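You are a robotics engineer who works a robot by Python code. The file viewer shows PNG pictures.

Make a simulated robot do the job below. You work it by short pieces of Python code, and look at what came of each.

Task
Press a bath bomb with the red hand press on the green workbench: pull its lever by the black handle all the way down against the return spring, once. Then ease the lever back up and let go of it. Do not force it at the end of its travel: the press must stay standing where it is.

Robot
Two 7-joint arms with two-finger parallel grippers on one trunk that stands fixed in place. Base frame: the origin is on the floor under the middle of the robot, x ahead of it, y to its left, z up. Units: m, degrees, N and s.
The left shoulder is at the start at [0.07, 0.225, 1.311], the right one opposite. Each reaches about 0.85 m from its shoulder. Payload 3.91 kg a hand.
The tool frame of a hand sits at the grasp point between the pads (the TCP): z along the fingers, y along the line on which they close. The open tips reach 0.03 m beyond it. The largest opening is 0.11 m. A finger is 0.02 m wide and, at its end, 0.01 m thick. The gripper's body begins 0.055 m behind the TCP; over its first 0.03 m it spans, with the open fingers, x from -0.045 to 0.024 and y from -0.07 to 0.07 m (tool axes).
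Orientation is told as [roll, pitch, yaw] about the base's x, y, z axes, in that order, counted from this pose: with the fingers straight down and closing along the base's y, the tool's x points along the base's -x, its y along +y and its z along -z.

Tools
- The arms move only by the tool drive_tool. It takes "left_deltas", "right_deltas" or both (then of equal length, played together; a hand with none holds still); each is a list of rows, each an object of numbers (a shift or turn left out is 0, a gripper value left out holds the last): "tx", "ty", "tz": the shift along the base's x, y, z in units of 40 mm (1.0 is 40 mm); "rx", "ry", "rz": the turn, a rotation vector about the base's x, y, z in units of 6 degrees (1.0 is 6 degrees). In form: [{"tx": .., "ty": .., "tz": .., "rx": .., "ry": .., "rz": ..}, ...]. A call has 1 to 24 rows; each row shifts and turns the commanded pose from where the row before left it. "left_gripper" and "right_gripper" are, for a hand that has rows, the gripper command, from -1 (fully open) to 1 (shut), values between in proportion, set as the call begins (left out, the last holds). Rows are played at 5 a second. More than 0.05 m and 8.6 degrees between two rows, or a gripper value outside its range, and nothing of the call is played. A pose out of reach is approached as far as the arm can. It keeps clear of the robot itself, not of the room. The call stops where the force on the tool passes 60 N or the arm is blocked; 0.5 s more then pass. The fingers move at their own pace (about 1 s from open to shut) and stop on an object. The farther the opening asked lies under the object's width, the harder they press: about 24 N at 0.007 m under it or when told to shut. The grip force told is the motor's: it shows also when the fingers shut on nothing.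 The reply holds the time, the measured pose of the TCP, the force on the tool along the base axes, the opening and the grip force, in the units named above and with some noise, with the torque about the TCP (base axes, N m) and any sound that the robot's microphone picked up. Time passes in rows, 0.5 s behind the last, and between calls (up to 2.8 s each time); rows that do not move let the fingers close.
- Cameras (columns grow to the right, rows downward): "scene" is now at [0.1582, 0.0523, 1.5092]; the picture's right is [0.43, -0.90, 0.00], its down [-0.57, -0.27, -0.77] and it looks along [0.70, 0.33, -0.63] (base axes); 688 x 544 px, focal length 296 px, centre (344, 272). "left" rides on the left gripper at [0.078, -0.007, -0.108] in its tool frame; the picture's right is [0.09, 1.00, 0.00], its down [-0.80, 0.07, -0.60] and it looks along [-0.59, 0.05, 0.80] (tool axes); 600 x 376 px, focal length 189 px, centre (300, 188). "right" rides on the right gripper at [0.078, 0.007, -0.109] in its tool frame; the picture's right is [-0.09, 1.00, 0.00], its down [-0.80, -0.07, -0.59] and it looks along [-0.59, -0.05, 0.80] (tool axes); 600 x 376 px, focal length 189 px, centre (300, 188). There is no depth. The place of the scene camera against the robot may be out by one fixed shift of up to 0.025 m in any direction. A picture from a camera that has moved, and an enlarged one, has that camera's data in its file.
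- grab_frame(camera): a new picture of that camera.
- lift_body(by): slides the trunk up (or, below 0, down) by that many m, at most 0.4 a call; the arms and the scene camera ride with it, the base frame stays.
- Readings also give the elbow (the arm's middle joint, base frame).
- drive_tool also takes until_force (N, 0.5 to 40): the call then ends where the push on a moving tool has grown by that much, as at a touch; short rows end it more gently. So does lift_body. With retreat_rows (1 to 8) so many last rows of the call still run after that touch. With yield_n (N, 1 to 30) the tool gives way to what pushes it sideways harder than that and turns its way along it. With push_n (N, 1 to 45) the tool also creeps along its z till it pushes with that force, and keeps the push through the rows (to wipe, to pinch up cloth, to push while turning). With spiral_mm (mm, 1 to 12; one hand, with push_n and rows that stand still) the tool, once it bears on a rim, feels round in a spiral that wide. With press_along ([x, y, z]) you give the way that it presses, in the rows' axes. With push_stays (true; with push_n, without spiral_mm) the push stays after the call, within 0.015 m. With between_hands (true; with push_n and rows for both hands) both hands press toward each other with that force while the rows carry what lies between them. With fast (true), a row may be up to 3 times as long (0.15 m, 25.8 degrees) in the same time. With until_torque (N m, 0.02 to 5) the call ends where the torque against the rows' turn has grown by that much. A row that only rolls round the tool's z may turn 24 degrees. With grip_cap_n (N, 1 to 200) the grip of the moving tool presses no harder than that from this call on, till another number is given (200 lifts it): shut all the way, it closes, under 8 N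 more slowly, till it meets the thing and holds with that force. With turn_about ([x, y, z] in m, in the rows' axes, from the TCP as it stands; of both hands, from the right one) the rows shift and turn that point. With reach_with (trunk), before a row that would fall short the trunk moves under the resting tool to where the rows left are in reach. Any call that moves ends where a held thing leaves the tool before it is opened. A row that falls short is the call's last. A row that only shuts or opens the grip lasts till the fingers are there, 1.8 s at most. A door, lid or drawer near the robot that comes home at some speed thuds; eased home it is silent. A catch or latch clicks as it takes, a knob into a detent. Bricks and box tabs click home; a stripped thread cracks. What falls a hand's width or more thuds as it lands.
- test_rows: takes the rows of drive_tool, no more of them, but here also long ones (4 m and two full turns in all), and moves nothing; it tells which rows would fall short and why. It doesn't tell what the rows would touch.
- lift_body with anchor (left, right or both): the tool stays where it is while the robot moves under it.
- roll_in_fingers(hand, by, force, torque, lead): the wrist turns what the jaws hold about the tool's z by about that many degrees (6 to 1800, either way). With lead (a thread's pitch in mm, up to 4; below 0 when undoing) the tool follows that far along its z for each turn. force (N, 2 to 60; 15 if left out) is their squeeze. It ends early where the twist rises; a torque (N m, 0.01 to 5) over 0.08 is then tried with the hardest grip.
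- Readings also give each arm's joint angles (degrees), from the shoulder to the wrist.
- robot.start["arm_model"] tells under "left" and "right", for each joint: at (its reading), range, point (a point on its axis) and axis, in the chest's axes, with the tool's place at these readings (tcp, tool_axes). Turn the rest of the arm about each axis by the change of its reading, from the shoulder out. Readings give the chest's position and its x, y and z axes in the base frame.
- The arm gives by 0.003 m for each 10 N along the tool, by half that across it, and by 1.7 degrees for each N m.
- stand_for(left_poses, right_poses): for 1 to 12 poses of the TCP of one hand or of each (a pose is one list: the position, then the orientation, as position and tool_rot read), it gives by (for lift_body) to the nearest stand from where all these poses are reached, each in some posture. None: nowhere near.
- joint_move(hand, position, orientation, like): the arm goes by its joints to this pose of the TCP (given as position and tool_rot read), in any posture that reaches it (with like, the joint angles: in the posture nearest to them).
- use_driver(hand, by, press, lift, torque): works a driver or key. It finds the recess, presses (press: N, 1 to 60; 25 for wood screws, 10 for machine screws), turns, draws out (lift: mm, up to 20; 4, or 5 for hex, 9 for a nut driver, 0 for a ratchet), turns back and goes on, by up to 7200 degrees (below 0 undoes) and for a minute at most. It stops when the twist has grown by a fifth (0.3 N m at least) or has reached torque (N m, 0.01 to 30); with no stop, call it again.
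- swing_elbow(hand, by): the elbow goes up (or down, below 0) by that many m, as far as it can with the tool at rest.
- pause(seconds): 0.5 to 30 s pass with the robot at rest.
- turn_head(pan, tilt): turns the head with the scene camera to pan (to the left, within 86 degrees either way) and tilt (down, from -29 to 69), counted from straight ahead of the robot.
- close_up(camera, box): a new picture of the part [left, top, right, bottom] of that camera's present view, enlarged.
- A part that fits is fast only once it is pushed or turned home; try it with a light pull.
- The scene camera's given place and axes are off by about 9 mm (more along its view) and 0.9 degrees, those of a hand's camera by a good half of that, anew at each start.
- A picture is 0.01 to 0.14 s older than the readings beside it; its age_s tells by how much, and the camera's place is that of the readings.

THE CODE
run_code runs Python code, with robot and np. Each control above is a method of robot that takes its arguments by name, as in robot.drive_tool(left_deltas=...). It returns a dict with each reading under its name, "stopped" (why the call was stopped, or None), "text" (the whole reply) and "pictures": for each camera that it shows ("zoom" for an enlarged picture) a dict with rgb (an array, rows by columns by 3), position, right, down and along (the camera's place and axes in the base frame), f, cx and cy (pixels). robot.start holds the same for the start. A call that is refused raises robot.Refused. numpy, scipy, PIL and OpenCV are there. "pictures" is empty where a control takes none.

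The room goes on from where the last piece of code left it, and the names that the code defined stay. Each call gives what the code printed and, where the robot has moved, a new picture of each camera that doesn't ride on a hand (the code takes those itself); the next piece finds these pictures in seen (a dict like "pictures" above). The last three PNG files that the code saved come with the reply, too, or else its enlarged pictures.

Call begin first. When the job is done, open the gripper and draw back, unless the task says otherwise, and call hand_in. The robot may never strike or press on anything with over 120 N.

Request:
begin()

```text
The code runs in /workdir/runs/start0.
clock: 0.0
left_position: [0.3493, 0.5057, 1.3795]
left_tool_rot: [-0.1, 0.2, 0.0]
left_ft_force: [1.0, -0.6, 0.4]
left_moment: [0.0, 0.02, 0.01]
left_grip_width: 0.1101
left_gripper_force: 0.2
left_joint angles: [168.8, -0.2, 118.4, 92.0, 54.1, 77.6, 172.3]
left_elbow: [0.1368, 0.2434, 1.6057]
right_position: [0.3704, 0.0711, 1.3367]
right_tool_rot: [-0.1, 0.0, 0.0]
right_ft_force: [-0.7, 0.8, 0.3]
right_moment: [0.02, 0.0, -0.01]
right_grip_width: 0.1097
right_gripper_force: 0.1
right_joint angles: [148.7, -0.9, -102.4, 85.3, -83.7, 59.4, 172.9]
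right_elbow: [0.2298, -0.1987, 1.5635]
trunk travel left (down, up): [-0.806, 0.134]
chest position: [0.004, 0.0014, 1.311]
chest axes: [[1.0, 0.0, -0.003], [0.0, 1.0, -0.0018], [0.003, 0.0018, 1.0]]
head pan, tilt: [25.6, 39.1]
at 0 s; pictures: scene
```

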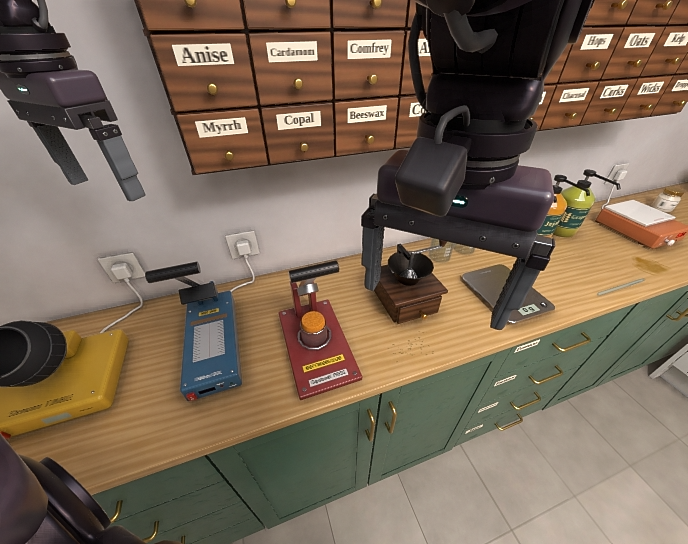

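```python
import numpy as np
from PIL import Image
print(robot.start.keys())
print(robot.start['arm_model'])
r=robot.close_up(camera='scene', box=[250,240,390,410])
z=r['pictures']['zoom']
print({k:v for k,v in z.items() if k!='rgb'}, z['rgb'].shape)
Image.fromarray(z['rgb']).save('a.png')
for c in ['left','right']:
    p=robot.grab_frame(camera=c)['pictures'][c]
    print({k:v for k,v in p.items() if k!='rgb'})
    Image.fromarray(p['rgb']).save(c+'.png')
```

```text
dict_keys(['stopped', 'text', 'clock', 'left_position', 'left_tool_rot', 'left_ft_force', 'left_moment', 'left_grip_width', 'left_gripper_force', 'left_joint angles', 'left_elbow', 'right_position', 'right_tool_rot', 'right_ft_force', 'right_moment', 'right_grip_width', 'right_gripper_force', 'right_joint angles', 'right_elbow', 'trunk travel left (down, up)', 'chest position', 'chest axes', 'head pan, tilt', 'pictures', 'arm_model'])
{'left': {'at': [168.77, -0.17, 118.35, 92.01, 54.12, 77.59, 172.31], 'range': [[-66.0, 170.0], [-23.0, 147.0], [-147.0, 147.0], [2.0, 144.0], [-84.0, 84.0], [-115.0, 115.0], [-172.0, 172.0]], 'point': [[0.0661, 0.1526, 0.0007], [0.0661, 0.2226, 0.0008], [0.0834, 0.2222, 0.0891], [0.133, 0.2388, 0.2935], [0.2681, 0.4901, 0.2784], [0.3408, 0.5, 0.2627], [0.3411, 0.5001, 0.2077]], 'axis': [[0.0, -1.0, -0.0018], [-0.9814, -0.0004, 0.1918], [-0.1918, 0.0047, -0.9814], [-0.8634, 0.4746, 0.171], [-0.2081, -0.0262, -0.9778], [-0.1338, 0.991, 0.0019], [-0.0051, -0.0026, 1.0]], 'slides': [False, False, False, False, False, False, False], 'tcp': [0.3417, 0.5004, 0.0727], 'tool_axes': [[-1.0, 0.0, -0.0051], [0.0, 1.0, 0.0026], [0.0051, 0.0026, -1.0]]}, 'right': {'at': [148.73, -0.94, -102.37, 85.31, -83.71, 59.42, 172.88], 'range': [[-66.0, 170.0], [-23.0, 147.0], [-147.0, 147.0], [2.0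, 144.0], [-84.0, 84.0], [-115.0, 115.0], [-172.0, 172.0]], 'point': [[0.0661, -0.1574, 0.0001], [0.0661, -0.2274, 0.0], [0.1126, -0.226, 0.077], [0.2245, -0.2034, 0.2544], [0.2964, 0.0731, 0.2568], [0.3606, 0.0652, 0.219], [0.3609, 0.0654, 0.164]], 'axis': [[0.0, -1.0, -0.0018], [0.8563, 0.0009, -0.5165], [0.5165, 0.0148, 0.8562], [-0.8382, 0.2133, 0.5019], [0.5004, -0.0652, 0.8633], [0.1238, 0.9923, 0.0032], [0.0051, 0.0026, -1.0]], 'slides': [False, False, False, False, False, False, False], 'tcp': [0.3616, 0.0657, 0.029], 'tool_axes': [[-1.0, -0.0001, -0.0051], [-0.0001, 1.0, 0.0026], [0.0051, 0.0026, -1.0]]}}
{'position': array([0.1582, 0.0523, 1.5092]), 'right': array([ 4.314e-01, -9.022e-01,  3.000e-04]), 'down': array([-0.5711, -0.2734, -0.774 ]), 'along': array([ 0.6984,  0.3337, -0.6332]), 'f': 947.1, 'cx': 420.8, 'cy': 102.4, 'age_s': 0.03} (544, 688, 3)
{'position': array([0.2718, 0.4982, 1.4871]), 'right': array([-0.0878,  0.9961, -0.0011]), 'down': array([0.8018, 0.0714, 0.5933]), 'along': array([ 0.5911,  0.0512, -0.805 ]), 'f': 189.1, 'cx': 300.0, 'cy': 188.0, 'age_s': 0.032}
{'position': array([0.2919, 0.0782, 1.4449]), 'right': array([ 0.0891,  0.996 , -0.0017]), 'down': array([ 0.8019, -0.0708,  0.5932]), 'along': array([ 0.5907, -0.0543, -0.8051]), 'f': 189.1, 'cx': 300.0, 'cy': 188.0, 'age_s': 0.045}
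at 0 s; pictures: a.png, left.png, right.png
```

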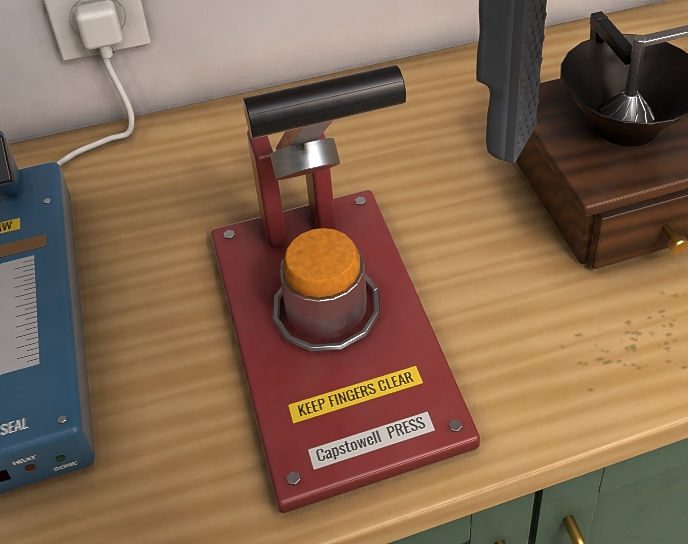

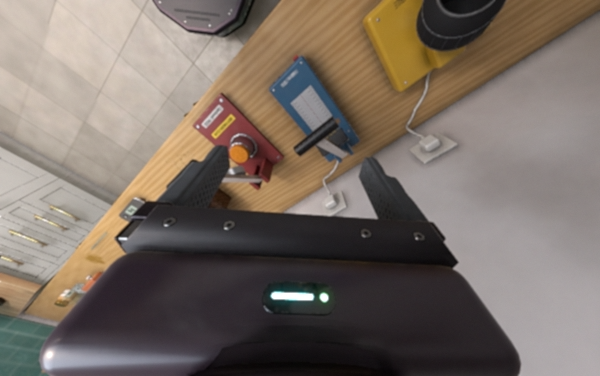

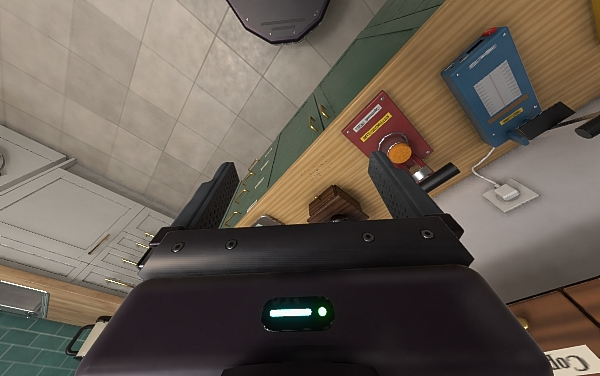

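```python
P={}
P['s0']=z
def cu(cam,box,name):
    p=robot.close_up(camera=cam,box=box)['pictures']['zoom']
    P[name]=p
    Image.fromarray(p['rgb']).save(name+'.png')
    print(name,{k:(np.round(v,4)) for k,v in p.items() if k!='rgb'},p['rgb'].shape)
    return p
cu('left',[170,80,330,210],'l0')
cu('right',[320,75,480,210],'r0')
cu('scene',[270,250,360,350],'s1')
def ray(p,uv):
    d=np.array(p['along'])+np.array(p['right'])*(uv[0]-p['cx'])/p['f']+np.array(p['down'])*(uv[1]-p['cy'])/p['f']
    return np.array(p['position']),d/np.linalg.norm(d)
def tri(obs):
    A=np.zeros((3,3));b=np.zeros(3)
    R=[ray(P[n] if isinstance(n,str) else n,uv) for n,uv in obs]
    for o,d in R:
        M=np.eye(3)-np.outer(d,d);A+=M;b+=M@o
    x=np.linalg.solve(A,b)
    return x,[float(np.linalg.norm(np.cross(x-o,d))) for o,d in R]
def proj(p,x):
    if isinstance(p,str):p=P[p]
    v=np.array(x)-p['position']
    w=v@p['along']
    return np.array([p['cx']+p['f']*(v@p['right'])/w,p['cy']+p['f']*(v@p['down'])/w])
def atz(p,uv,zz):
    if isinstance(p,str):p=P[p]
    o,d=ray(p,uv);return o+d*(zz-o[2])/d[2]
```

```text
l0 {'position': array([0.2718, 0.4982, 1.4871]), 'right': array([-0.0878,  0.9961, -0.0011]), 'down': array([0.8018, 0.0714, 0.5933]), 'along': array([ 0.5911,  0.0512, -0.805 ]), 'f': np.float64(547.1), 'cx': np.float64(444.6), 'cy': np.float64(312.4), 'age_s': np.float64(0.032)} (376, 600, 3)
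r0 {'position': array([0.2919, 0.0782, 1.4449]), 'right': array([ 0.0891,  0.996 , -0.0017]), 'down': array([ 0.8019, -0.0708,  0.5932]), 'along': array([ 0.5907, -0.0543, -0.8051]), 'f': np.float64(526.8), 'cx': np.float64(21.5), 'cy': np.float64(314.7), 'age_s': np.float64(0.045)} (376, 600, 3)
s1 {'position': array([0.1582, 0.0523, 1.5092]), 'right': array([ 4.314e-01, -9.022e-01,  3.000e-04]), 'down': array([-0.5711, -0.2734, -0.774 ]), 'along': array([ 0.6984,  0.3337, -0.6332]), 'f': np.float64(1610.1), 'cx': np.float64(501.8), 'cy': np.float64(119.7), 'age_s': np.float64(0.03)} (544, 688, 3)
at 0 s; pictures: l0.png, r0.png, s1.png
```

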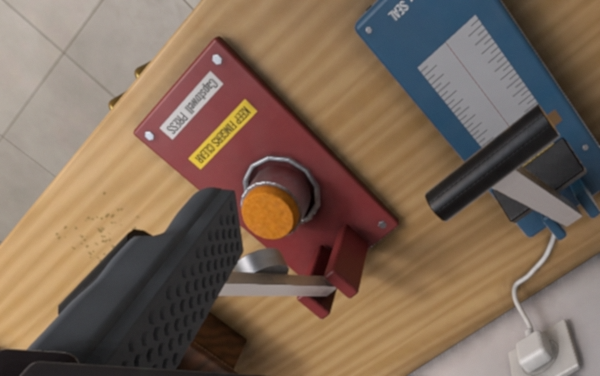

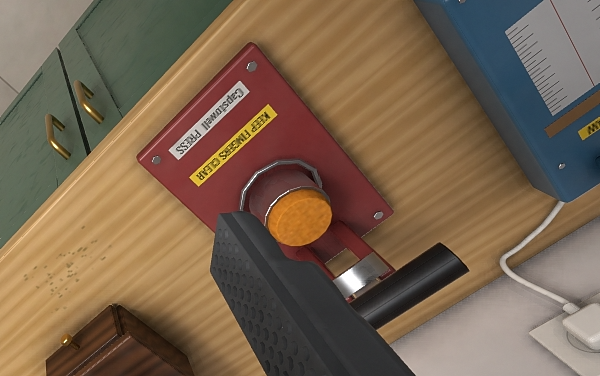

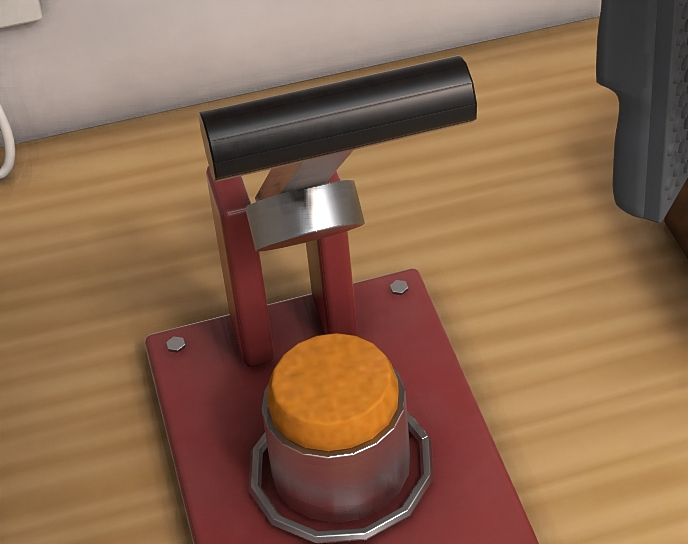

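```python
pts={
'bolt FL':[('s0',(293,478)),('l0',(216.5,60)),('r0',(252,66))],
'bolt FR':[('s0',(455.5,425.5)),('l0',(149,135)),('r0',(156,160))],
'bolt BL':[('s0',(229,234)),('l0',(381,224)),('r0',(378.5,215.5))],
'bomb':[('s0',(322,255)),('l0',(268,213)),('r0',(301,219))],
'hL':[('s0',(248,118)),('r0',(455,257))],
}
X={}
for k,v in pts.items():
    X[k],e=tri(v);print(k,np.round(X[k],4),np.round(e,4))
    if len(v)>2: print('   hands only',np.round(tri(v[1:])[0],4),tri(v[1:])[1])
print(atz('s0',(360.5,201),X['bolt FL'][2]))
```

```text
bolt FL [0.4175 0.2808 0.904 ] [0.0086 0.0064 0.0039]
   hands only [0.4137 0.2839 0.9058] [0.0028144640192733737, 0.002814464019273334]
bolt FR [0.5005 0.1966 0.9042] [0.0085 0.0071 0.0034]
   hands only [0.4965 0.1996 0.905 ] [0.0034175871987636407, 0.0034175871987636767]
bolt BL [0.585  0.4468 0.9046] [0.008  0.0074 0.0037]
   hands only [0.5805 0.4489 0.9065] [0.0041128930037063385, 0.00411289300370631]
bomb [0.5525 0.332  0.9629] [0.0098 0.0079 0.0031]
   hands only [0.5481 0.3347 0.9622] [0.0033657217860752027, 0.003365721786075214]
hL [0.4497 0.2892 1.2033] [0.0026 0.0026]
[0.67668179 0.35982072 0.90395931]
at 0 s; pictures: none, as the robot has not moved
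```

```python
P['S']=robot.start['pictures']['scene']
C=np.array([0.543,0.322,0.904]);U=np.array([1,1,0])/2**.5;V=np.array([-1,1,0])/2**.5;Z=np.array([0,0,1.])
def uvz(x):
    x=np.array(x);return np.round([(x-C)@U,(x-C)@V,x[2]],4)
for uv in [(270,276),(60,317),(300,432),(100,490)]:
    print(uv,uvz(atz('S',uv,0.888)))
P['R']=robot.grab_frame(camera='right')['pictures']['right']
x,e=tri([('S',(298,119)),('R',(580,362))]);print(uvz(x),e)
def show(r):
    for k in ['clock','stopped','left_position','left_tool_rot','left_ft_force','left_grip_width','right_position','right_tool_rot','right_ft_force','right_moment','right_grip_width','right_gripper_force','right_joint angles','right_elbow']:
        print(k,r.get(k))
rows=[{'tx':-0.25,'ty':-0.25,'tz':0,'rz':1.0} for i in range(7)]
print(robot.test_rows(right_deltas=rows)['text'])
```

```text
(270, 276) [0.314  0.0628 0.888 ]
(60, 317) [0.3298 0.6428 0.888 ]
(300, 432) [-0.1931  0.0791  0.888 ]
(100, 490) [-0.1715  0.4295  0.888 ]
[ 0.0062 -0.0108  1.4035] [0.005964310737910988, 0.005964310737911068]
every row is in reach
at 0 s; pictures: scene
```

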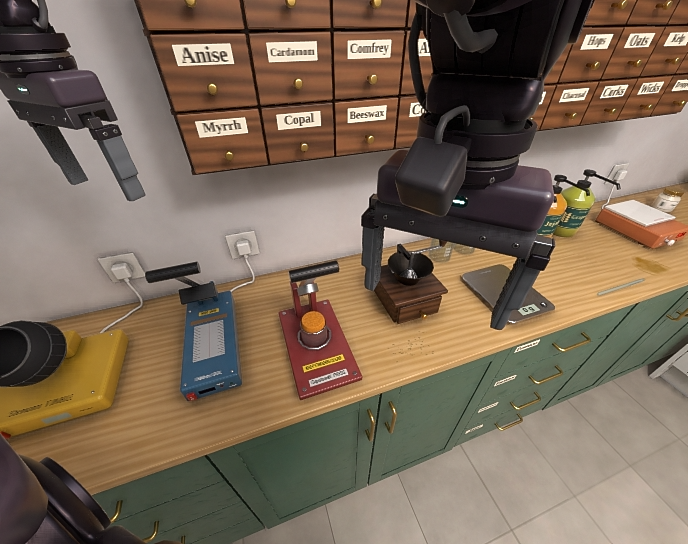

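```python
from scipy.spatial.transform import Rotation as Ro
R0=np.diag([-1.,1,-1])
def rotm(rpy): return Ro.from_euler('xyz',rpy,degrees=True).as_matrix()@R0
def rpy(M): return Ro.from_matrix(M@R0.T).as_euler('xyz',degrees=True)
def W(u,v,zz): return np.array([C[0],C[1],0])+u*U+v*V+zz*Z
def tool(down,sgn=-1):
    a=np.radians(down);zt=np.cos(a)*U-np.sin(a)*Z;xt=sgn*V;yt=np.cross(zt,xt)
    return np.stack([xt,yt,zt],1)
def mkrows(poses):
    rows=[]
    for (p0,M0),(p1,M1) in zip(poses[:-1],poses[1:]):
        d=(np.array(p1)-p0)/0.04;rv=np.degrees(Ro.from_matrix(M1@M0.T).as_rotvec())/6
        rows.append(dict(zip(['tx','ty','tz','rx','ry','rz'],[float(t) for t in list(d)+list(rv)])))
    return rows
def line(p0,M0,p1,M1,step=0.025,ang=7,n=None):
    rv=Ro.from_matrix(M1@M0.T).as_rotvec()
    if n is None:n=int(max(1,np.ceil(np.linalg.norm(np.array(p1)-p0)/step),np.ceil(np.degrees(np.linalg.norm(rv))/ang)))
    return [(np.array(p0)+(np.array(p1)-p0)*t,Ro.from_rotvec(rv*t).as_matrix()@M0) for t in np.linspace(0,1,n+1)]
last=robot.start
def cur(h='right'): return np.array(last[h+'_position']),rotm(last[h+'_tool_rot'])
p0,M0=cur()
p1=W(-0.22,0,1.33)
print(p0,p1,rpy(tool(45)),rpy(tool(90)))
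for sg in (-1,1):
    path=line(p0,M0,p1,tool(50,sg),ang=7)
    print(sg,len(path),robot.test_rows(right_deltas=mkrows(path))['text'])
    poses=[list(W(0.1-0.27*np.cos(np.radians(a)),0,1.01+0.27*np.sin(np.radians(a))))+list(rpy(tool(a+5,sg))) for a in (45,30,15,0,-10)]
    print(robot.stand_for(right_poses=[[float(t) for t in q] for q in poses])['text'])
```

```text
[0.3704 0.0711 1.3367] [0.38743651 0.16643651 1.33      ] [-4.50000000e+01  1.27222187e-14  1.35000000e+02] [-1.27222187e-14  0.00000000e+00  1.35000000e+02]
-1 21 every row is in reach
by: 0.0
1 10 right hand would fall short: row 1, 2, 3, 4, 5, 6, 7, 8, 9 (row 1: joint 5, 7 at its end (1 is at the shoulder); short by 0.01 m and 6.0 degrees; another posture of the arm reaches the last pose; with reach_with the robot looks for a place from which the rows are in reach)
by: 0.0
at 0 s; pictures: scene
```

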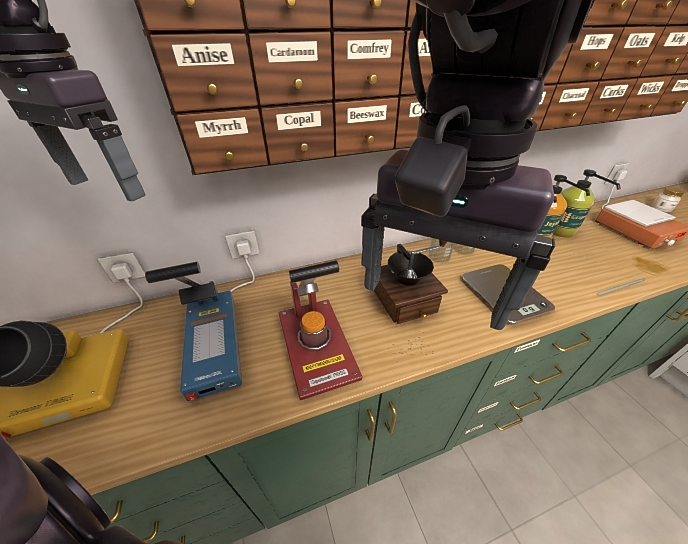

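```python
def go(p1,M1,h='right',step=0.025,ang=7,n=None,**kw):
    global last
    p0,M0=cur(h)
    rows=mkrows(line(p0,M0,p1,M1,step,ang,n))
    last=robot.drive_tool(**{h+'_deltas':rows},**kw)
    brief(last,h)
    return last
def brief(r,h='right'):
    f=np.array(r[h+'_ft_force'])
    print('t',r['clock'],'stop',r['stopped'],'uvz',uvz(r[h+'_position']),'rot',r[h+'_tool_rot'],'F(uvz)',np.round([f@U,f@V,f[2]],1),'M',r[h+'_moment'],'w',r[h+'_grip_width'],'gf',r[h+'_gripper_force'])
    print('   q',r[h+'_joint angles'],'elbow',r[h+'_elbow'])
def gf(cam,name):
    p=robot.grab_frame(camera=cam)['pictures'][cam];P[name]=p
    Image.fromarray(p['rgb']).save(name+'.png');return p
r=go(W(-0.23,0,1.31),tool(50))
print(r['text'])
gf('right','r1')
cu('right',[180,40,420,200],'r1z')
```

```text
t 4.5 stop None uvz [-2.3040e-01 -1.0000e-04  1.3109e+00] rot [-40.0, -0.2, 135.0] F(uvz) [-0.6 -0.1 -0.4] M [0.0, 0.0, -0.02] w 0.1097 gf 0.1
   q [151.3, 7.8, -102.1, 111.9, -43.9, 15.7, 77.5] elbow [0.2166, -0.2445, 1.5712]
clock: 4.5
left_position: [0.3495, 0.5055, 1.3795]
left_tool_rot: [-0.1, 0.2, 0.0]
left_ft_force: [0.4, -0.6, 0.4]
left_moment: [-0.01, -0.01, -0.05]
left_grip_width: 0.1101
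left_gripper_force: 0.0
left_joint angles: [168.7, 0.0, 118.4, 91.9, 54.1, 77.7, 172.3]
left_elbow: [0.1368, 0.2434, 1.6057]
right_position: [0.3802, 0.159, 1.3109]
right_tool_rot: [-40.0, -0.2, 135.0]
right_ft_force: [-0.3, -0.5, -0.4]
right_moment: [0.0, 0.0, -0.02]
right_grip_width: 0.1097
right_gripper_force: 0.1
right_joint angles: [151.3, 7.8, -102.1, 111.9, -43.9, 15.7, 77.5]
right_elbow: [0.2166, -0.2445, 1.5712]
right joints allow a turn about the tool's z of: [110.0, -260.0]
trunk travel left (down, up): [-0.806, 0.134]
chest position: [0.004, 0.0009, 1.3111]
chest axes: [[1.0, 0.0, -0.003], [0.0, 1.0, -0.0015], [0.003, 0.0015, 1.0]]
head pan, tilt: [25.6, 39.1]
r1z {'position': array([0.3821, 0.049 , 1.3881]), 'right': array([-0.604 , -0.4752, -0.6398]), 'down': array([-0.7965,  0.3327,  0.5049]), 'along': array([-0.0271,  0.8145, -0.5795]), 'f': np.float64(444.5), 'cx': np.float64(300.0), 'cy': np.float64(347.8), 'age_s': np.float64(0.017)} (376, 600, 3)
at 4 s; pictures: scene, r1.png, r1z.png
```

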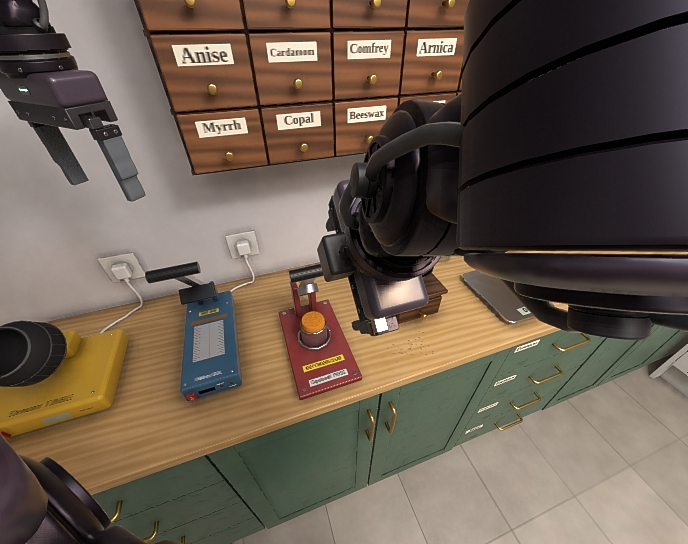

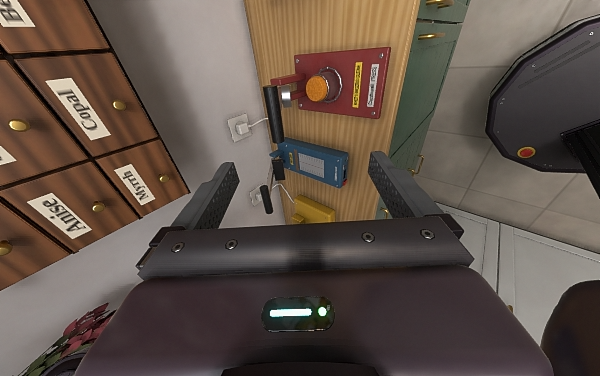

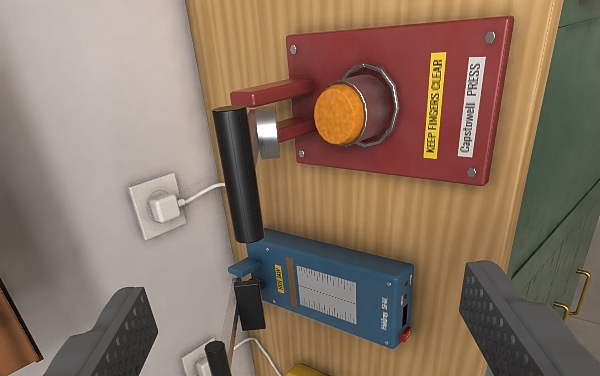

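```python
cu('right',[245,40,405,150],'r1y')
M=Ro.from_rotvec(np.radians(20)*Z).as_matrix()@tool(40)
r=go(W(-0.2,-0.13,1.2),M)
gf('right','r2')
a=proj('r2',W(0.02,0,1.05));print(a)
cu('right',[int(a[0]-100),max(0,int(a[1]-63)),int(a[0]+100),max(0,int(a[1]-63))+126],'r2z')
```

```text
r1y {'position': array([0.3821, 0.049 , 1.3881]), 'right': array([-0.604 , -0.4752, -0.6398]), 'down': array([-0.7965,  0.3327,  0.5049]), 'along': array([-0.0271,  0.8145, -0.5795]), 'f': np.float64(646.5), 'cx': np.float64(214.5), 'cy': np.float64(505.9), 'age_s': np.float64(0.017)} (376, 600, 3)
t 6.4 stop None uvz [-0.1991 -0.1312  1.2015] rot [-50.0, -0.1, 155.2] F(uvz) [-0.3 -0.3 -0.4] M [0.01, 0.0, 0.03] w 0.1097 gf 0.1
   q [130.3, 24.8, -125.0, 112.6, -14.6, 4.4, 32.0] elbow [0.2902, -0.34, 1.4832]
[279.31275327 125.08801663]
r2z {'position': array([ 0.5275, -0.0253,  1.2643]), 'right': array([-0.3495, -0.544 , -0.7629]), 'down': array([-0.8993, -0.0337,  0.436 ]), 'along': array([-0.2629,  0.8385, -0.4774]), 'f': np.float64(564.4), 'cx': np.float64(362.7), 'cy': np.float64(376.0), 'age_s': np.float64(0.019)} (376, 600, 3)
at 6 s; pictures: scene, r1y.png, r2.png, r2z.png
```

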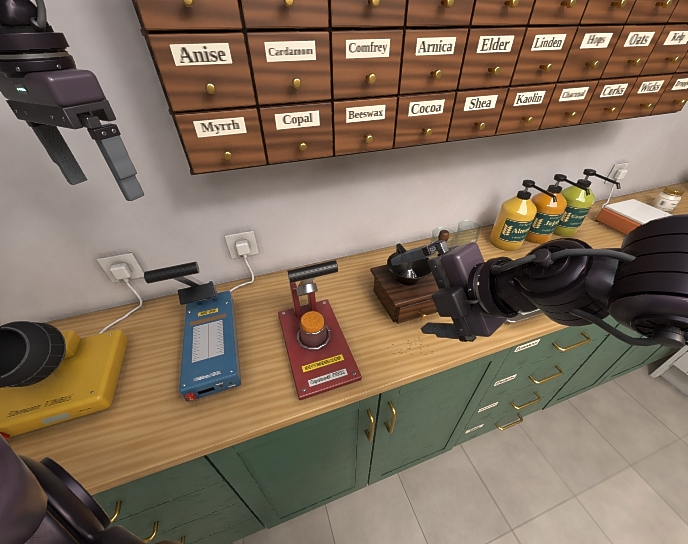

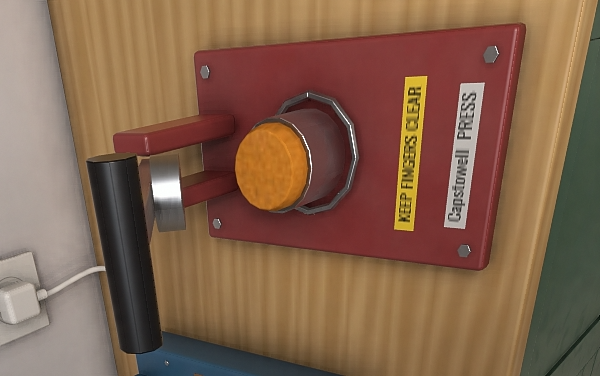

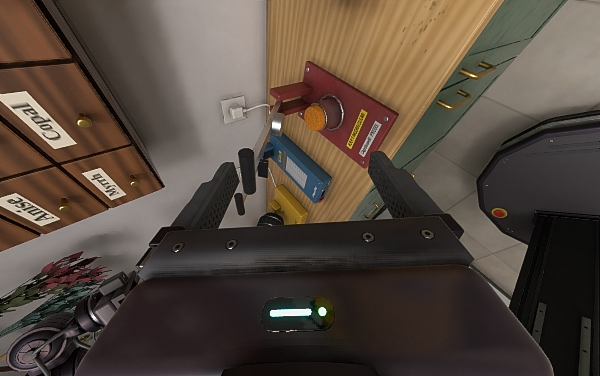

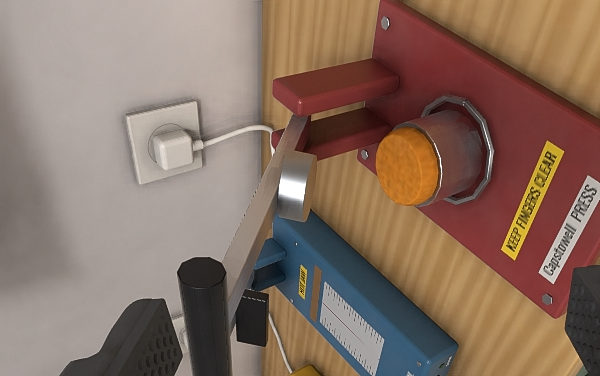

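```python
cu('right',[200,135,300,200],'r2h')
cu('right',[245,75,335,140],'r2p')
pts={
'bolt FL':[('r1y',(464,250.5)),('r2z',(547,299)),('r0',(252,66))],
'bolt BR':[('r1y',(205,72.5)),('r2z',(385,23))],
'bolt BL':[('r1y',(216.5,223.5)),('r2z',(364.5,154.5)),('r0',(378.5,215.5))],
'bolt FR':[('r1y',(491,54.5)),('r0',(156,160))],
'hR':[('r1y',(111.5,158)),('r2z',(201,272))],
'bomb':[('r1y',(265,167)),('r2z',(401,167)),('r0',(301,219))],
}
for k,v in pts.items():
    X[k],e=tri(v);print(k,np.round(X[k],4),uvz(X[k]),np.round(e,4))
```

```text
r2h {'position': array([ 0.5275, -0.0253,  1.2643]), 'right': array([-0.3495, -0.544 , -0.7629]), 'down': array([-0.8993, -0.0337,  0.436 ]), 'along': array([-0.2629,  0.8385, -0.4774]), 'f': np.float64(1094.1), 'cx': np.float64(589.2), 'cy': np.float64(306.6), 'age_s': np.float64(0.019)} (376, 600, 3)
r2p {'position': array([ 0.5275, -0.0253,  1.2643]), 'right': array([-0.3495, -0.544 , -0.7629]), 'down': array([-0.8993, -0.0337,  0.436 ]), 'along': array([-0.2629,  0.8385, -0.4774]), 'f': np.float64(1094.1), 'cx': np.float64(357.8), 'cy': np.float64(653.7), 'age_s': np.float64(0.019)} (376, 600, 3)
bolt FL [0.4116 0.2823 0.906 ] [-0.121   0.0648  0.906 ] [0.0042 0.0033 0.005 ]
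bolt BR [0.6648 0.3771 0.8898] [ 0.1251 -0.0472  0.8898] [0.0001 0.0001]
bolt BL [0.5778 0.4474 0.9071] [0.1133 0.0641 0.9071] [0.0048 0.0039 0.0062]
bolt FR [0.4809 0.1876 0.9523] [-0.1389 -0.0511  0.9523] [0.0018 0.0018]
hR [0.5283 0.2577 1.1683] [-0.0559 -0.035   1.1683] [0.0001 0.0001]
bomb [0.5485 0.3353 0.9611] [0.0134 0.0055 0.9611] [0.003  0.0022 0.0035]
at 6 s; pictures: r2h.png, r2p.png
```

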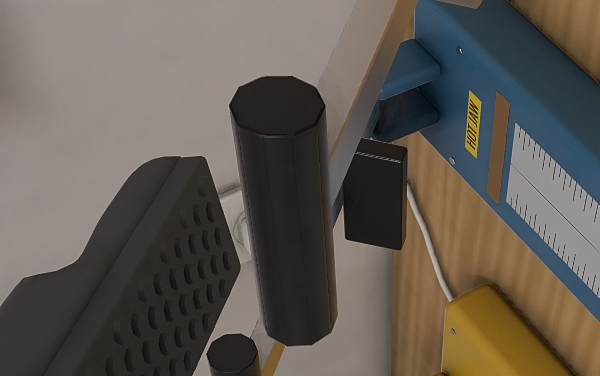

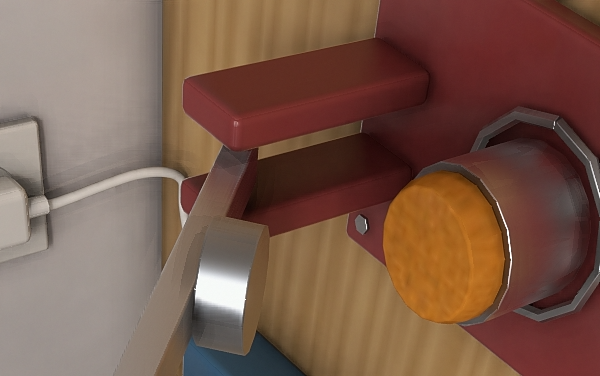

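```python
M=Ro.from_rotvec(np.radians(5)*Z).as_matrix()@tool(20)
r=go(W(-0.19,-0.05,1.10),M)
gf('right','r3')
a=proj('r3',W(0.02,0,1.04));print(a)
cu('right',[int(a[0]-140),max(0,int(a[1]-80)),int(a[0]+140),max(0,int(a[1]-80))+175],'r3z')
```

```text
t 8.8 stop None uvz [-0.1928 -0.0482  1.1003] rot [-69.8, -0.1, 139.8] F(uvz) [-0.3  0.6 -0.4] M [0.02, -0.01, 0.05] w 0.1097 gf 0.1
   q [107.4, 10.7, -130.7, 118.2, 11.2, -47.5, 21.9] elbow [0.3588, -0.2647, 1.3892]
[290.35467289 126.44404844]
r3z {'position': array([0.4327, 0.0212, 1.1294]), 'right': array([-0.2888, -0.2052, -0.9351]), 'down': array([-0.9562,  0.1109,  0.2709]), 'along': array([ 0.0481,  0.9724, -0.2283]), 'f': np.float64(405.3), 'cx': np.float64(321.4), 'cy': np.float64(304.8), 'age_s': np.float64(0.022)} (376, 600, 3)
at 9 s; pictures: scene, r3.png, r3z.png
```

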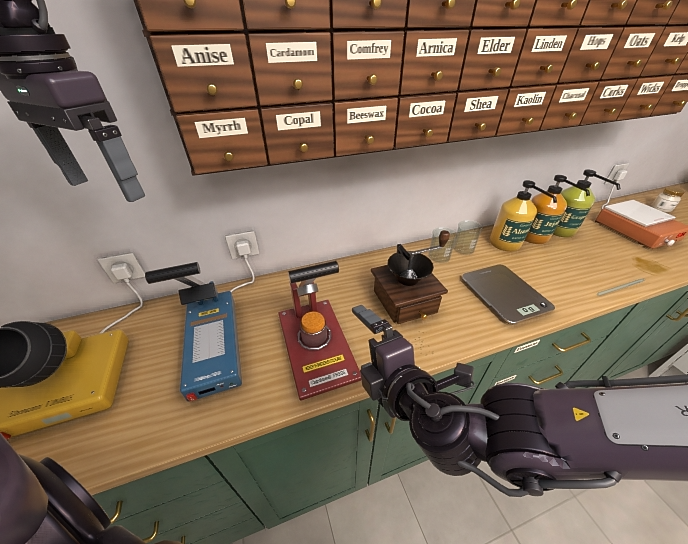

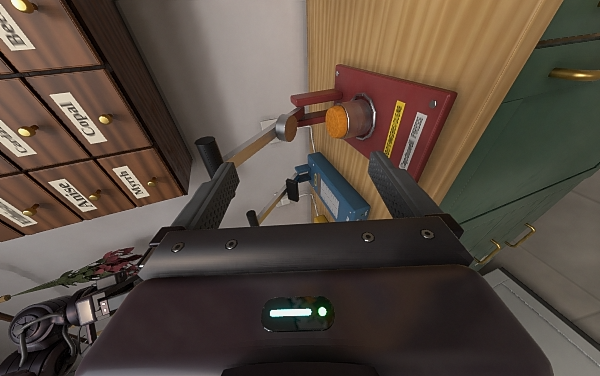

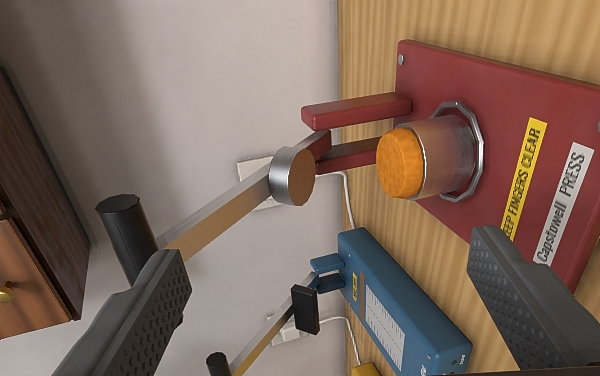

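```python
cu('right',[260,85,350,145],'r3p')
cu('right',[180,120,270,180],'r3h')
from scipy.optimize import least_squares
obs={
'FL':[('r1y',(464,250.5)),('r2z',(547,299)),('r0',(252,66)),('s0',(293,478)),('l0',(216.5,60))],
'BR':[('r1y',(205,72.5)),('r2z',(385,23)),('r3z',(401,60)),('s0',(360.5,201))],
'BL':[('r1y',(216.5,223.5)),('r2z',(364.5,154.5)),('r0',(378.5,215.5)),('s0',(229,234)),('l0',(381,224))],
'FR':[('r1y',(491,54.5)),('r0',(156,160)),('s0',(455.5,425.5)),('l0',(149,135)),('r3',(433.5,103.5))],
'hR':[('r1y',(111.5,158)),('r2h',(277.5,105)),('r3z',(117,203)),('s1',(469,89))],
'hL':[('r1y',(141,343)),('r2h',(299,318)),('s1',(208,145)),('r0',(455,257))],
'bomb':[('r1y',(265,167)),('r2z',(401,167)),('r0',(301,219)),('r3z',(393,164)),('l0',(268,213)),('s0',(322,255))],
'postR':[('r2p',(209,109)),('r3z',(308,118)),('r1y',(126,141))],
}
names=list(obs)
def adj(p,x6):
    Mx=np.stack([p['right'],p['down'],p['along']],1)
    M2=Mx@Ro.from_rotvec(x6[3:]).as_matrix()
    q=dict(p);q['position']=p['position']+Mx@x6[:3];q['right'],q['down'],q['along']=M2.T
    return q
cams={'r':0,'l':1,'s':2}
def res(x):
    out=[]
    for i,k in enumerate(names):
        Xp=x[18+3*i:21+3*i]
        for n,uv in obs[k]:
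            c=cams[n[0]];q=adj(P[n],x[6*c:6*c+6])
            out+=list((proj(q,Xp)-uv)/P[n]['f']/0.003)
    sig=np.array([.003]*3+[.006]*3+[.003]*3+[.006]*3+[.012]*3+[.01]*3)
    return np.concatenate([out,x[:18]/sig])
x0=np.concatenate([np.zeros(18)]+[tri(obs[k])[0] for k in names])
s=least_squares(res,x0,loss='soft_l1');xs=s.x
print(np.round(xs[:18].reshape(3,6),4),np.sqrt(np.mean(s.fun**2)))
for i,k in enumerate(names):
    X[k]=xs[18+3*i:21+3*i];print(k,np.round(X[k],4),uvz(X[k]),[np.round(proj(adj(P[n],xs[6*cams[n[0]]:6*cams[n[0]]+6]),X[k])-uv,1).tolist() for n,uv in obs[k]])
```

```text
r3p {'position': array([0.4327, 0.0212, 1.1294]), 'right': array([-0.2888, -0.2052, -0.9351]), 'down': array([-0.9562,  0.1109,  0.2709]), 'along': array([ 0.0481,  0.9724, -0.2283]), 'f': np.float64(1185.3), 'cx': np.float64(268.7), 'cy': np.float64(645.5), 'age_s': np.float64(0.022)} (376, 600, 3)
r3h {'position': array([0.4327, 0.0212, 1.1294]), 'right': array([-0.2888, -0.2052, -0.9351]), 'down': array([-0.9562,  0.1109,  0.2709]), 'along': array([ 0.0481,  0.9724, -0.2283]), 'f': np.float64(1185.3), 'cx': np.float64(770.0), 'cy': np.float64(426.1), 'age_s': np.float64(0.022)} (376, 600, 3)
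[[-0.002   0.0002 -0.001   0.0085  0.0003 -0.001 ]
 [ 0.0017  0.0011 -0.0005 -0.0023  0.0037  0.0013]
 [-0.0085  0.0001 -0.0069 -0.0082 -0.0035  0.0049]] 0.5061846677803855
FL [0.4133 0.2855 0.8979] [-0.1175  0.0659  0.8979] [[-0.3, -0.8], [-0.3, 0.1], [-0.1, 0.4], [-0.6, -0.1], [0.0, -1.4]]
BR [0.6676 0.3699 0.897 ] [ 0.1219 -0.0542  0.897 ] [[-0.5, -0.8], [-0.2, 0.6], [0.3, -0.0], [-0.5, 0.0]]
BL [0.5829 0.4532 0.8984] [0.1209 0.0646 0.8984] [[0.2, -0.9], [-0.2, 0.6], [0.1, -0.3], [0.5, -0.2], [0.4, 0.2]]
FR [0.498  0.2005 0.8966] [-0.1178 -0.0541  0.8966] [[-0.0, -2.2], [0.4, 0.2], [-0.4, 0.8], [0.3, -0.1], [-0.0, 0.2]]
hR [0.5313 0.2548 1.1704] [-0.0558 -0.0393  1.1704] [[0.0, -2.1], [-1.1, -0.4], [0.3, 1.0], [-0.6, -1.0]]
hL [0.4687 0.3185 1.1709] [-0.055   0.05    1.1709] [[-0.2, 1.0], [-1.8, -1.4], [1.0, -1.4], [-0.7, -1.3]]
bomb [0.5522 0.3372 0.9576] [0.0172 0.0042 0.9576] [[0.3, 0.0], [-0.0, 0.9], [0.7, 2.9], [0.9, 0.2], [-0.1, 2.7], [0.4, 1.4]]
postR [0.6364 0.3899 1.0021] [ 0.1141 -0.018   1.0021] [[-2.1, 0.2], [-0.1, -0.9], [2.2, 1.1]]
at 9 s; pictures: r3p.png, r3h.png
```

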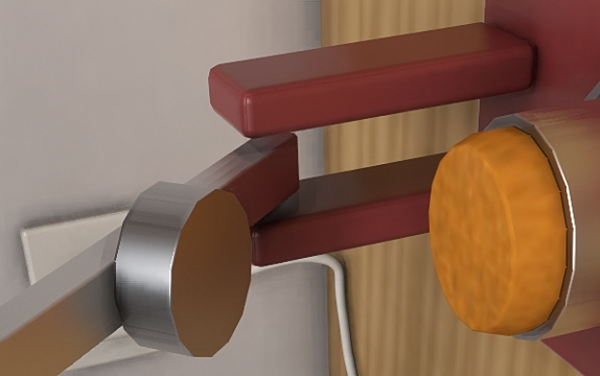

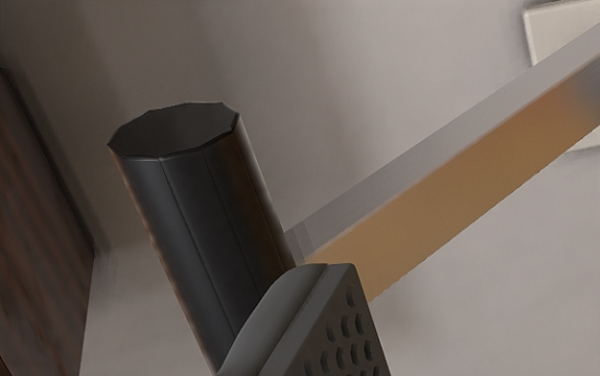

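```python
def A(n):
    c=cams[n[0]];return adj(P[n],xs[6*c:6*c+6])
def atv(n,uv,v):
    o,d=ray(A(n),uv);t=(v-(o-C)@V)/(d@V);return o+t*d
vc=0.0055
for hw in (0.008,0.01):
  print('hw',hw)
  for n,uv,sv in [('r3p',(293,132),-1),('r3p',(298,190),1),('r3p',(253,138),-1),('r3p',(220,188),-1),('r3h',(305,258),-1),('r3h',(600,66),-1),('r3h',(600,24),-1),('r3h',(285,233),-1),('r3h',(372,300),1),('r3h',(600,131),1),('r2p',(222,148),-1),('r2p',(252,151),-1),('r2p',(113,376),-1)]:
    print(n,uv,uvz(atv(n,uv,vc+sv*hw)))
print('ram face centre',uvz(atv('r3p',(211,272),vc)), uvz(atv('r2p',(256,288),vc)))
for uv in [(209,72),(245,98),(246,135),(530,45),(487,24)]:
    print('post',uvz(atv('r3p',uv,-0.024)),uvz(atv('r3p',uv,-0.012)))
for uv in [(108,145),(240,113),(160,158),(195,103)]: print('handle',uvz(atv('r3h',uv,-0.0395)))
```

```text
hw 0.008
r3p (293, 132) [ 0.1154 -0.0025  0.9792]
r3p (298, 190) [0.1038 0.0135 0.9826]
r3p (253, 138) [ 0.1167 -0.0025  0.9937]
r3p (220, 188) [ 0.0756 -0.0025  1.0198]
r3h (305, 258) [-0.0472 -0.0025  1.1568]
r3h (600, 66) [ 0.0206 -0.0025  1.0736]
r3h (600, 24) [ 0.0499 -0.0025  1.0662]
r3h (285, 233) [-0.034  -0.0025  1.1604]
r3h (372, 300) [-0.044   0.0135  1.1465]
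r3h (600, 131) [0.015  0.0135 1.0775]
r2p (222, 148) [ 0.11   -0.0025  0.9966]
r2p (252, 151) [ 0.1027 -0.0025  0.9864]
r2p (113, 376) [ 0.0029 -0.0025  1.1156]
hw 0.01
r3p (293, 132) [ 0.1093 -0.0045  0.9815]
r3p (298, 190) [0.1091 0.0155 0.9806]
r3p (253, 138) [ 0.1105 -0.0045  0.9958]
r3p (220, 188) [ 0.0701 -0.0045  1.0215]
r3h (305, 258) [-0.0509 -0.0045  1.1564]
r3h (600, 66) [ 0.0159 -0.0045  1.0745]
r3h (600, 24) [ 0.0448 -0.0045  1.0672]
r3h (285, 233) [-0.0379 -0.0045  1.1599]
r3h (372, 300) [-0.0407  0.0155  1.1467]
r3h (600, 131) [0.0191 0.0155 1.0768]
r2p (222, 148) [ 0.1069 -0.0045  0.999 ]
r2p (252, 151) [ 0.0996 -0.0045  0.9888]
r2p (113, 376) [ 6.0000e-04 -4.5000e-03  1.1169e+00]
ram face centre [0.0327 0.0055 1.0378] [0.0308 0.0055 1.0364]
post [ 0.1241 -0.024   1.0054] [ 0.1689 -0.012   0.9918]
post [ 0.0893 -0.024   1.0048] [ 0.1303 -0.012   0.9911]
post [ 0.0544 -0.024   1.0169] [ 0.0916 -0.012   1.0045]
post [ 0.0937 -0.024   0.8996] [ 0.1351 -0.012   0.8746]
post [ 0.1267 -0.024   0.8982] [ 0.1717 -0.012   0.8731]
handle [-0.0566 -0.0395  1.1819]
handle [-0.054  -0.0395  1.1582]
handle [-0.067  -0.0395  1.1725]
handle [-0.0448 -0.0395  1.1665]
at 9 s; pictures: none, as the robot has not moved
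```

```python
x,e=tri([(A('r1'),(120,105)),(A('r2'),(84,122)),(A('r3'),(104,119))]);print('Copal knob',uvz(x),e)
H=np.array([0.1145,0.986]);hc=np.array([-0.0555,1.1706])
L=np.linalg.norm(hc-H);a0=np.degrees(np.arctan2(hc[1]-H[1],H[0]-hc[0]));print(L,a0)
OFF=23;vg=-0.0215
def arc(a,dr=0,back=0):
    ar=np.radians(a);M=tool(a+OFF)
    return W(H[0]-(L+dr)*np.cos(ar),vg,H[1]+(L+dr)*np.sin(ar))-back*M[:,2],M
p0,M0=cur()
path=[(p0,M0),(W(-0.18,vg,1.27),tool(55)),arc(a0,back=0.07),arc(a0)]+[arc(a) for a in np.linspace(a0,-10,10)[1:]]
print(robot.test_rows(right_deltas=mkrows(path))['text'])
```

```text
Copal knob [ 0.1202 -0.0368  1.3328] [0.0016939417782860762, 0.0006715913579562789, 0.001220026772992213]
0.250952505466672 47.35771619995068
right hand would fall short: row 2, 3 (row 2: the arm would meet the robot's body; short by 0.031 m and 5.0 degrees; another posture of the arm reaches the last pose; with reach_with the robot looks for a place from which the rows are in reach)
at 9 s; pictures: scene
```

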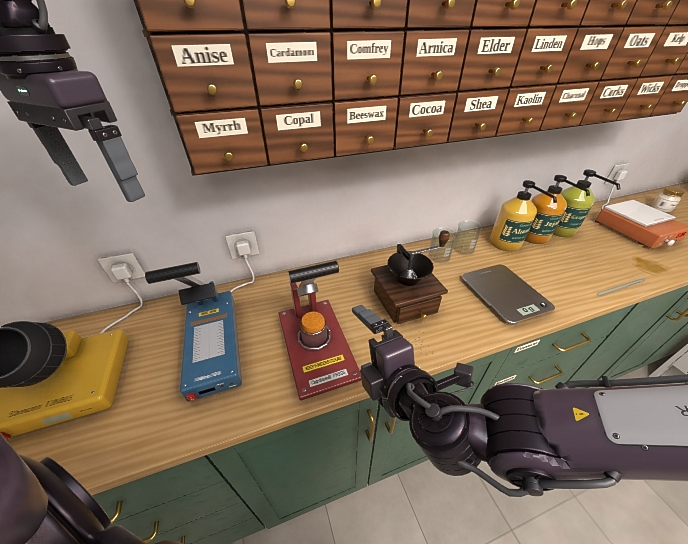

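```python
for OFF,bk in [(23,0.05),(15,0.06),(10,0.06),(5,0.06)]:
    path=[(p0,M0),(W(-0.18,vg,1.24),tool(45)),arc(a0,back=bk),arc(a0)]+[arc(a) for a in np.linspace(a0,-10,10)[1:]]
    print(OFF,robot.test_rows(right_deltas=mkrows(path))['text'])
OFF=20
poses=[arc(a0,back=0.06),arc(a0),arc(20),arc(-8)]
print(robot.stand_for(right_poses=[[float(t) for t in list(p)+list(rpy(M))] for p,M in poses])['text'])
```

```text
23 right hand would fall short: row 2, 3 (row 2: the arm would meet the robot's body; short by 0.025 m and 6.0 degrees; another posture of the arm reaches the last pose; with reach_with the robot looks for a place from which the rows are in reach)
15 right hand would fall short: row 3 (row 3: the arm would meet the robot's body; short by 0.04 m and 0.0 degrees; another posture of the arm reaches the last pose; with reach_with the robot looks for a place from which the rows are in reach)
10 every row is in reach
5 every row is in reach
by: None
at 9 s; pictures: scene
```

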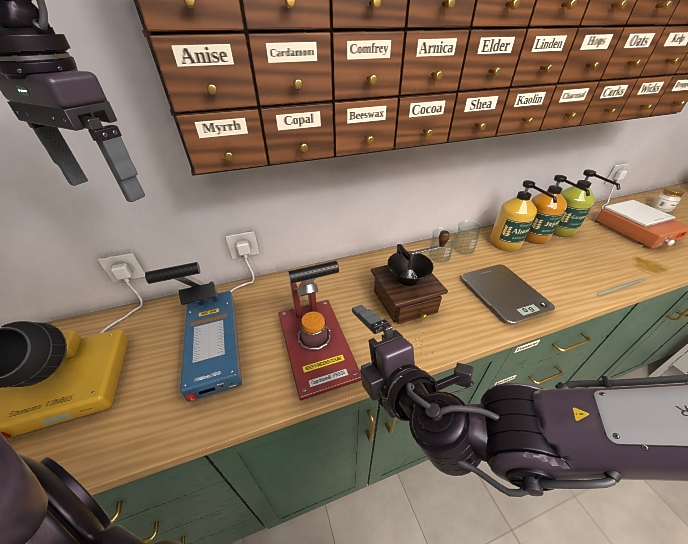

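```python
def sf(poses,h='right'): return robot.stand_for(**{h+'_poses':[[float(t) for t in list(p)+list(rpy(M))] for p,M in poses]})['text']
OFF=20
for nm,q in [('stand',arc(a0,back=0.06)),('top',arc(a0)),('20',arc(20)),('-8',arc(-8))]:
    print(nm,sf([q]))
for OFF in (12,14,17,20):
    path=line(p0,M0,W(-0.18,vg,1.24),tool(45),n=4)+line(W(-0.18,vg,1.24),tool(45),*arc(a0,back=0.05),n=5)[1:]+line(*arc(a0,back=0.05),*arc(a0),n=3)[1:]+[arc(a) for a in np.linspace(a0,-10,11)[1:]]
    print(OFF,robot.test_rows(right_deltas=mkrows(path))['text'])
```

```text
stand by: None
top by: None
20 by: 0.0
-8 by: 0.0
12 every row is in reach
14 right hand would fall short: row 11, 12 (row 11: the arm would meet the robot's body; short by 0.008 m and 0.0 degrees; another posture of the arm reaches the last pose; with reach_with the robot looks for a place from which the rows are in reach)
17 right hand would fall short: row 9, 12 (row 9: the arm would meet the robot's body; short by 0.011 m and 2.0 degrees; another posture of the arm reaches the last pose; with reach_with the robot looks for a place from which the rows are in reach)
20 right hand would fall short: row 9 (row 9: the arm would meet the robot's body; short by 0.019 m and 4.0 degrees; another posture of the arm reaches the last pose; with reach_with the robot looks for a place from which the rows are in reach)
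at 9 s; pictures: scene
```

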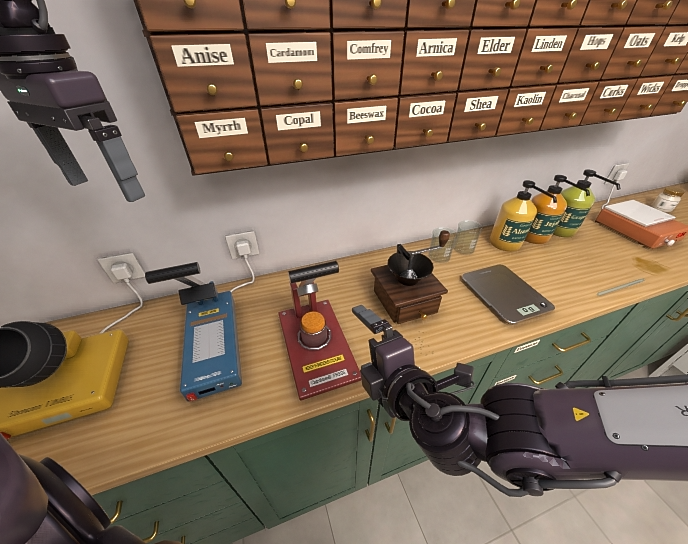

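```python
OFF=10
r=go(W(-0.2,vg,1.23),tool(42),right_gripper=-0.2)
r=go(*arc(a0,back=0.06),step=0.015)
gf('right','r4')
a=proj(A('r4'),W(hc[0],vc,hc[1]));print(a)
cu('right',[220,90,380,190],'r4z')
print(proj(A('r4z'),X['hR']),proj(A('r4z'),X['hL']))
```

```text
t 10.5 stop None uvz [-0.1998 -0.0217  1.2303] rot [-48.2, 0.2, 135.0] F(uvz) [ 0.7  0.3 -0.4] M [-0.02, -0.03, 0.0] w 0.0663 gf 0.2
   q [121.4, 8.8, -94.3, 114.0, -56.3, -15.5, 64.9] elbow [0.3289, -0.2514, 1.4669]
t 12.7 stop None uvz [-0.089  -0.0228  1.2204] rot [-32.5, 0.0, 135.0] F(uvz) [0.1 0.1 0. ] M [0.03, -0.01, -0.02] w 0.0663 gf 0.2
   q [119.9, -12.7, -98.6, 72.4, -59.6, 9.3, 48.6] elbow [0.3208, -0.1401, 1.4536]
[302.355125   175.27170833]
r4z {'position': array([0.5053, 0.1422, 1.3082]), 'right': array([-0.6562, -0.5315, -0.5356]), 'down': array([-0.7501,  0.3823,  0.5397]), 'along': array([-0.0821,  0.7558, -0.6496]), 'f': np.float64(709.3), 'cx': np.float64(300.0), 'cy': np.float64(368.0), 'age_s': np.float64(0.037)} (376, 600, 3)
[295.64118099 165.78737695] [318.36381864 438.30103703]
at 13 s; pictures: scene, r4.png, r4z.png
```

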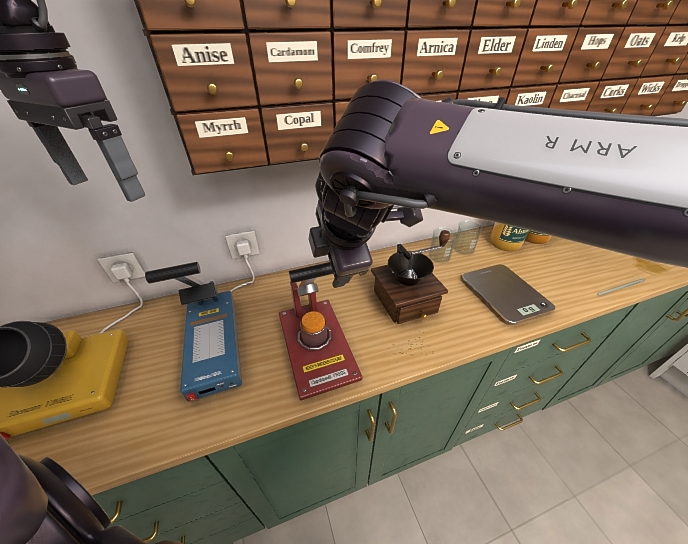

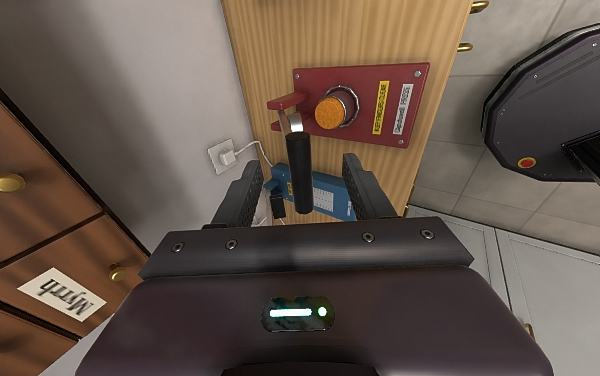

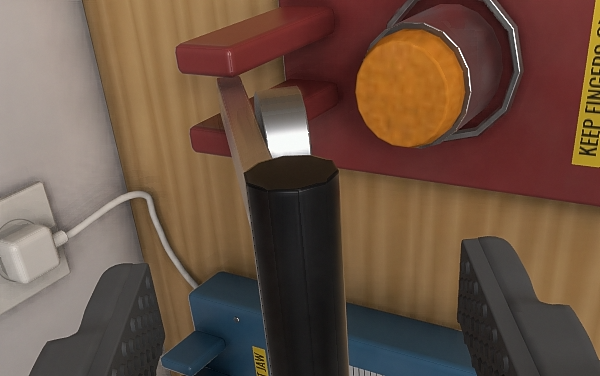

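```python
hc=np.array([-0.0555,1.1712])
L=np.linalg.norm(hc-H);a0=np.degrees(np.arctan2(hc[1]-H[1],H[0]-hc[0]));print(L,a0)
r=go(*arc(a0),step=0.01,until_force=5)
r=robot.pause(seconds=1.0);last=r;brief(r);F0=np.array(r['right_ft_force'])
gf('right','r5')
cu('right',[220,90,380,190],'r5z')
print(proj(A('r5z'),X['hR']),proj(A('r5z'),X['hL']))
```

```text
0.251394192454798 47.450351436904036
t 16.4 stop None uvz [-0.0549 -0.0206  1.1712] rot [-32.5, 0.0, 135.1] F(uvz) [ 1.2 -0.5 -0.3] M [0.01, 0.0, 0.01] w 0.0663 gf 0.1
   q [110.0, -18.7, -98.1, 61.2, -59.9, 3.3, 40.6] elbow [0.3355, -0.1113, 1.4028]
t 17.4 stop None uvz [-0.055  -0.0209  1.1713] rot [-32.5, 0.0, 135.0] F(uvz) [ 0.6  0.3 -0.5] M [-0.02, 0.0, -0.02] w 0.0663 gf 0.2
   q [110.0, -18.7, -98.1, 61.3, -59.9, 3.2, 40.6] elbow [0.3355, -0.1113, 1.4028]
r5z {'position': array([0.5282, 0.1678, 1.2586]), 'right': array([-0.6549, -0.5326, -0.536 ]), 'down': array([-0.7511,  0.3805,  0.5396]), 'along': array([-0.0834,  0.756 , -0.6493]), 'f': np.float64(709.3), 'cx': np.float64(300.0), 'cy': np.float64(368.0), 'age_s': np.float64(0.043)} (376, 600, 3)
[305.27150595 276.52847054] [330.9481802  593.07111927]
at 17 s; pictures: scene, r5.png, r5z.png
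```

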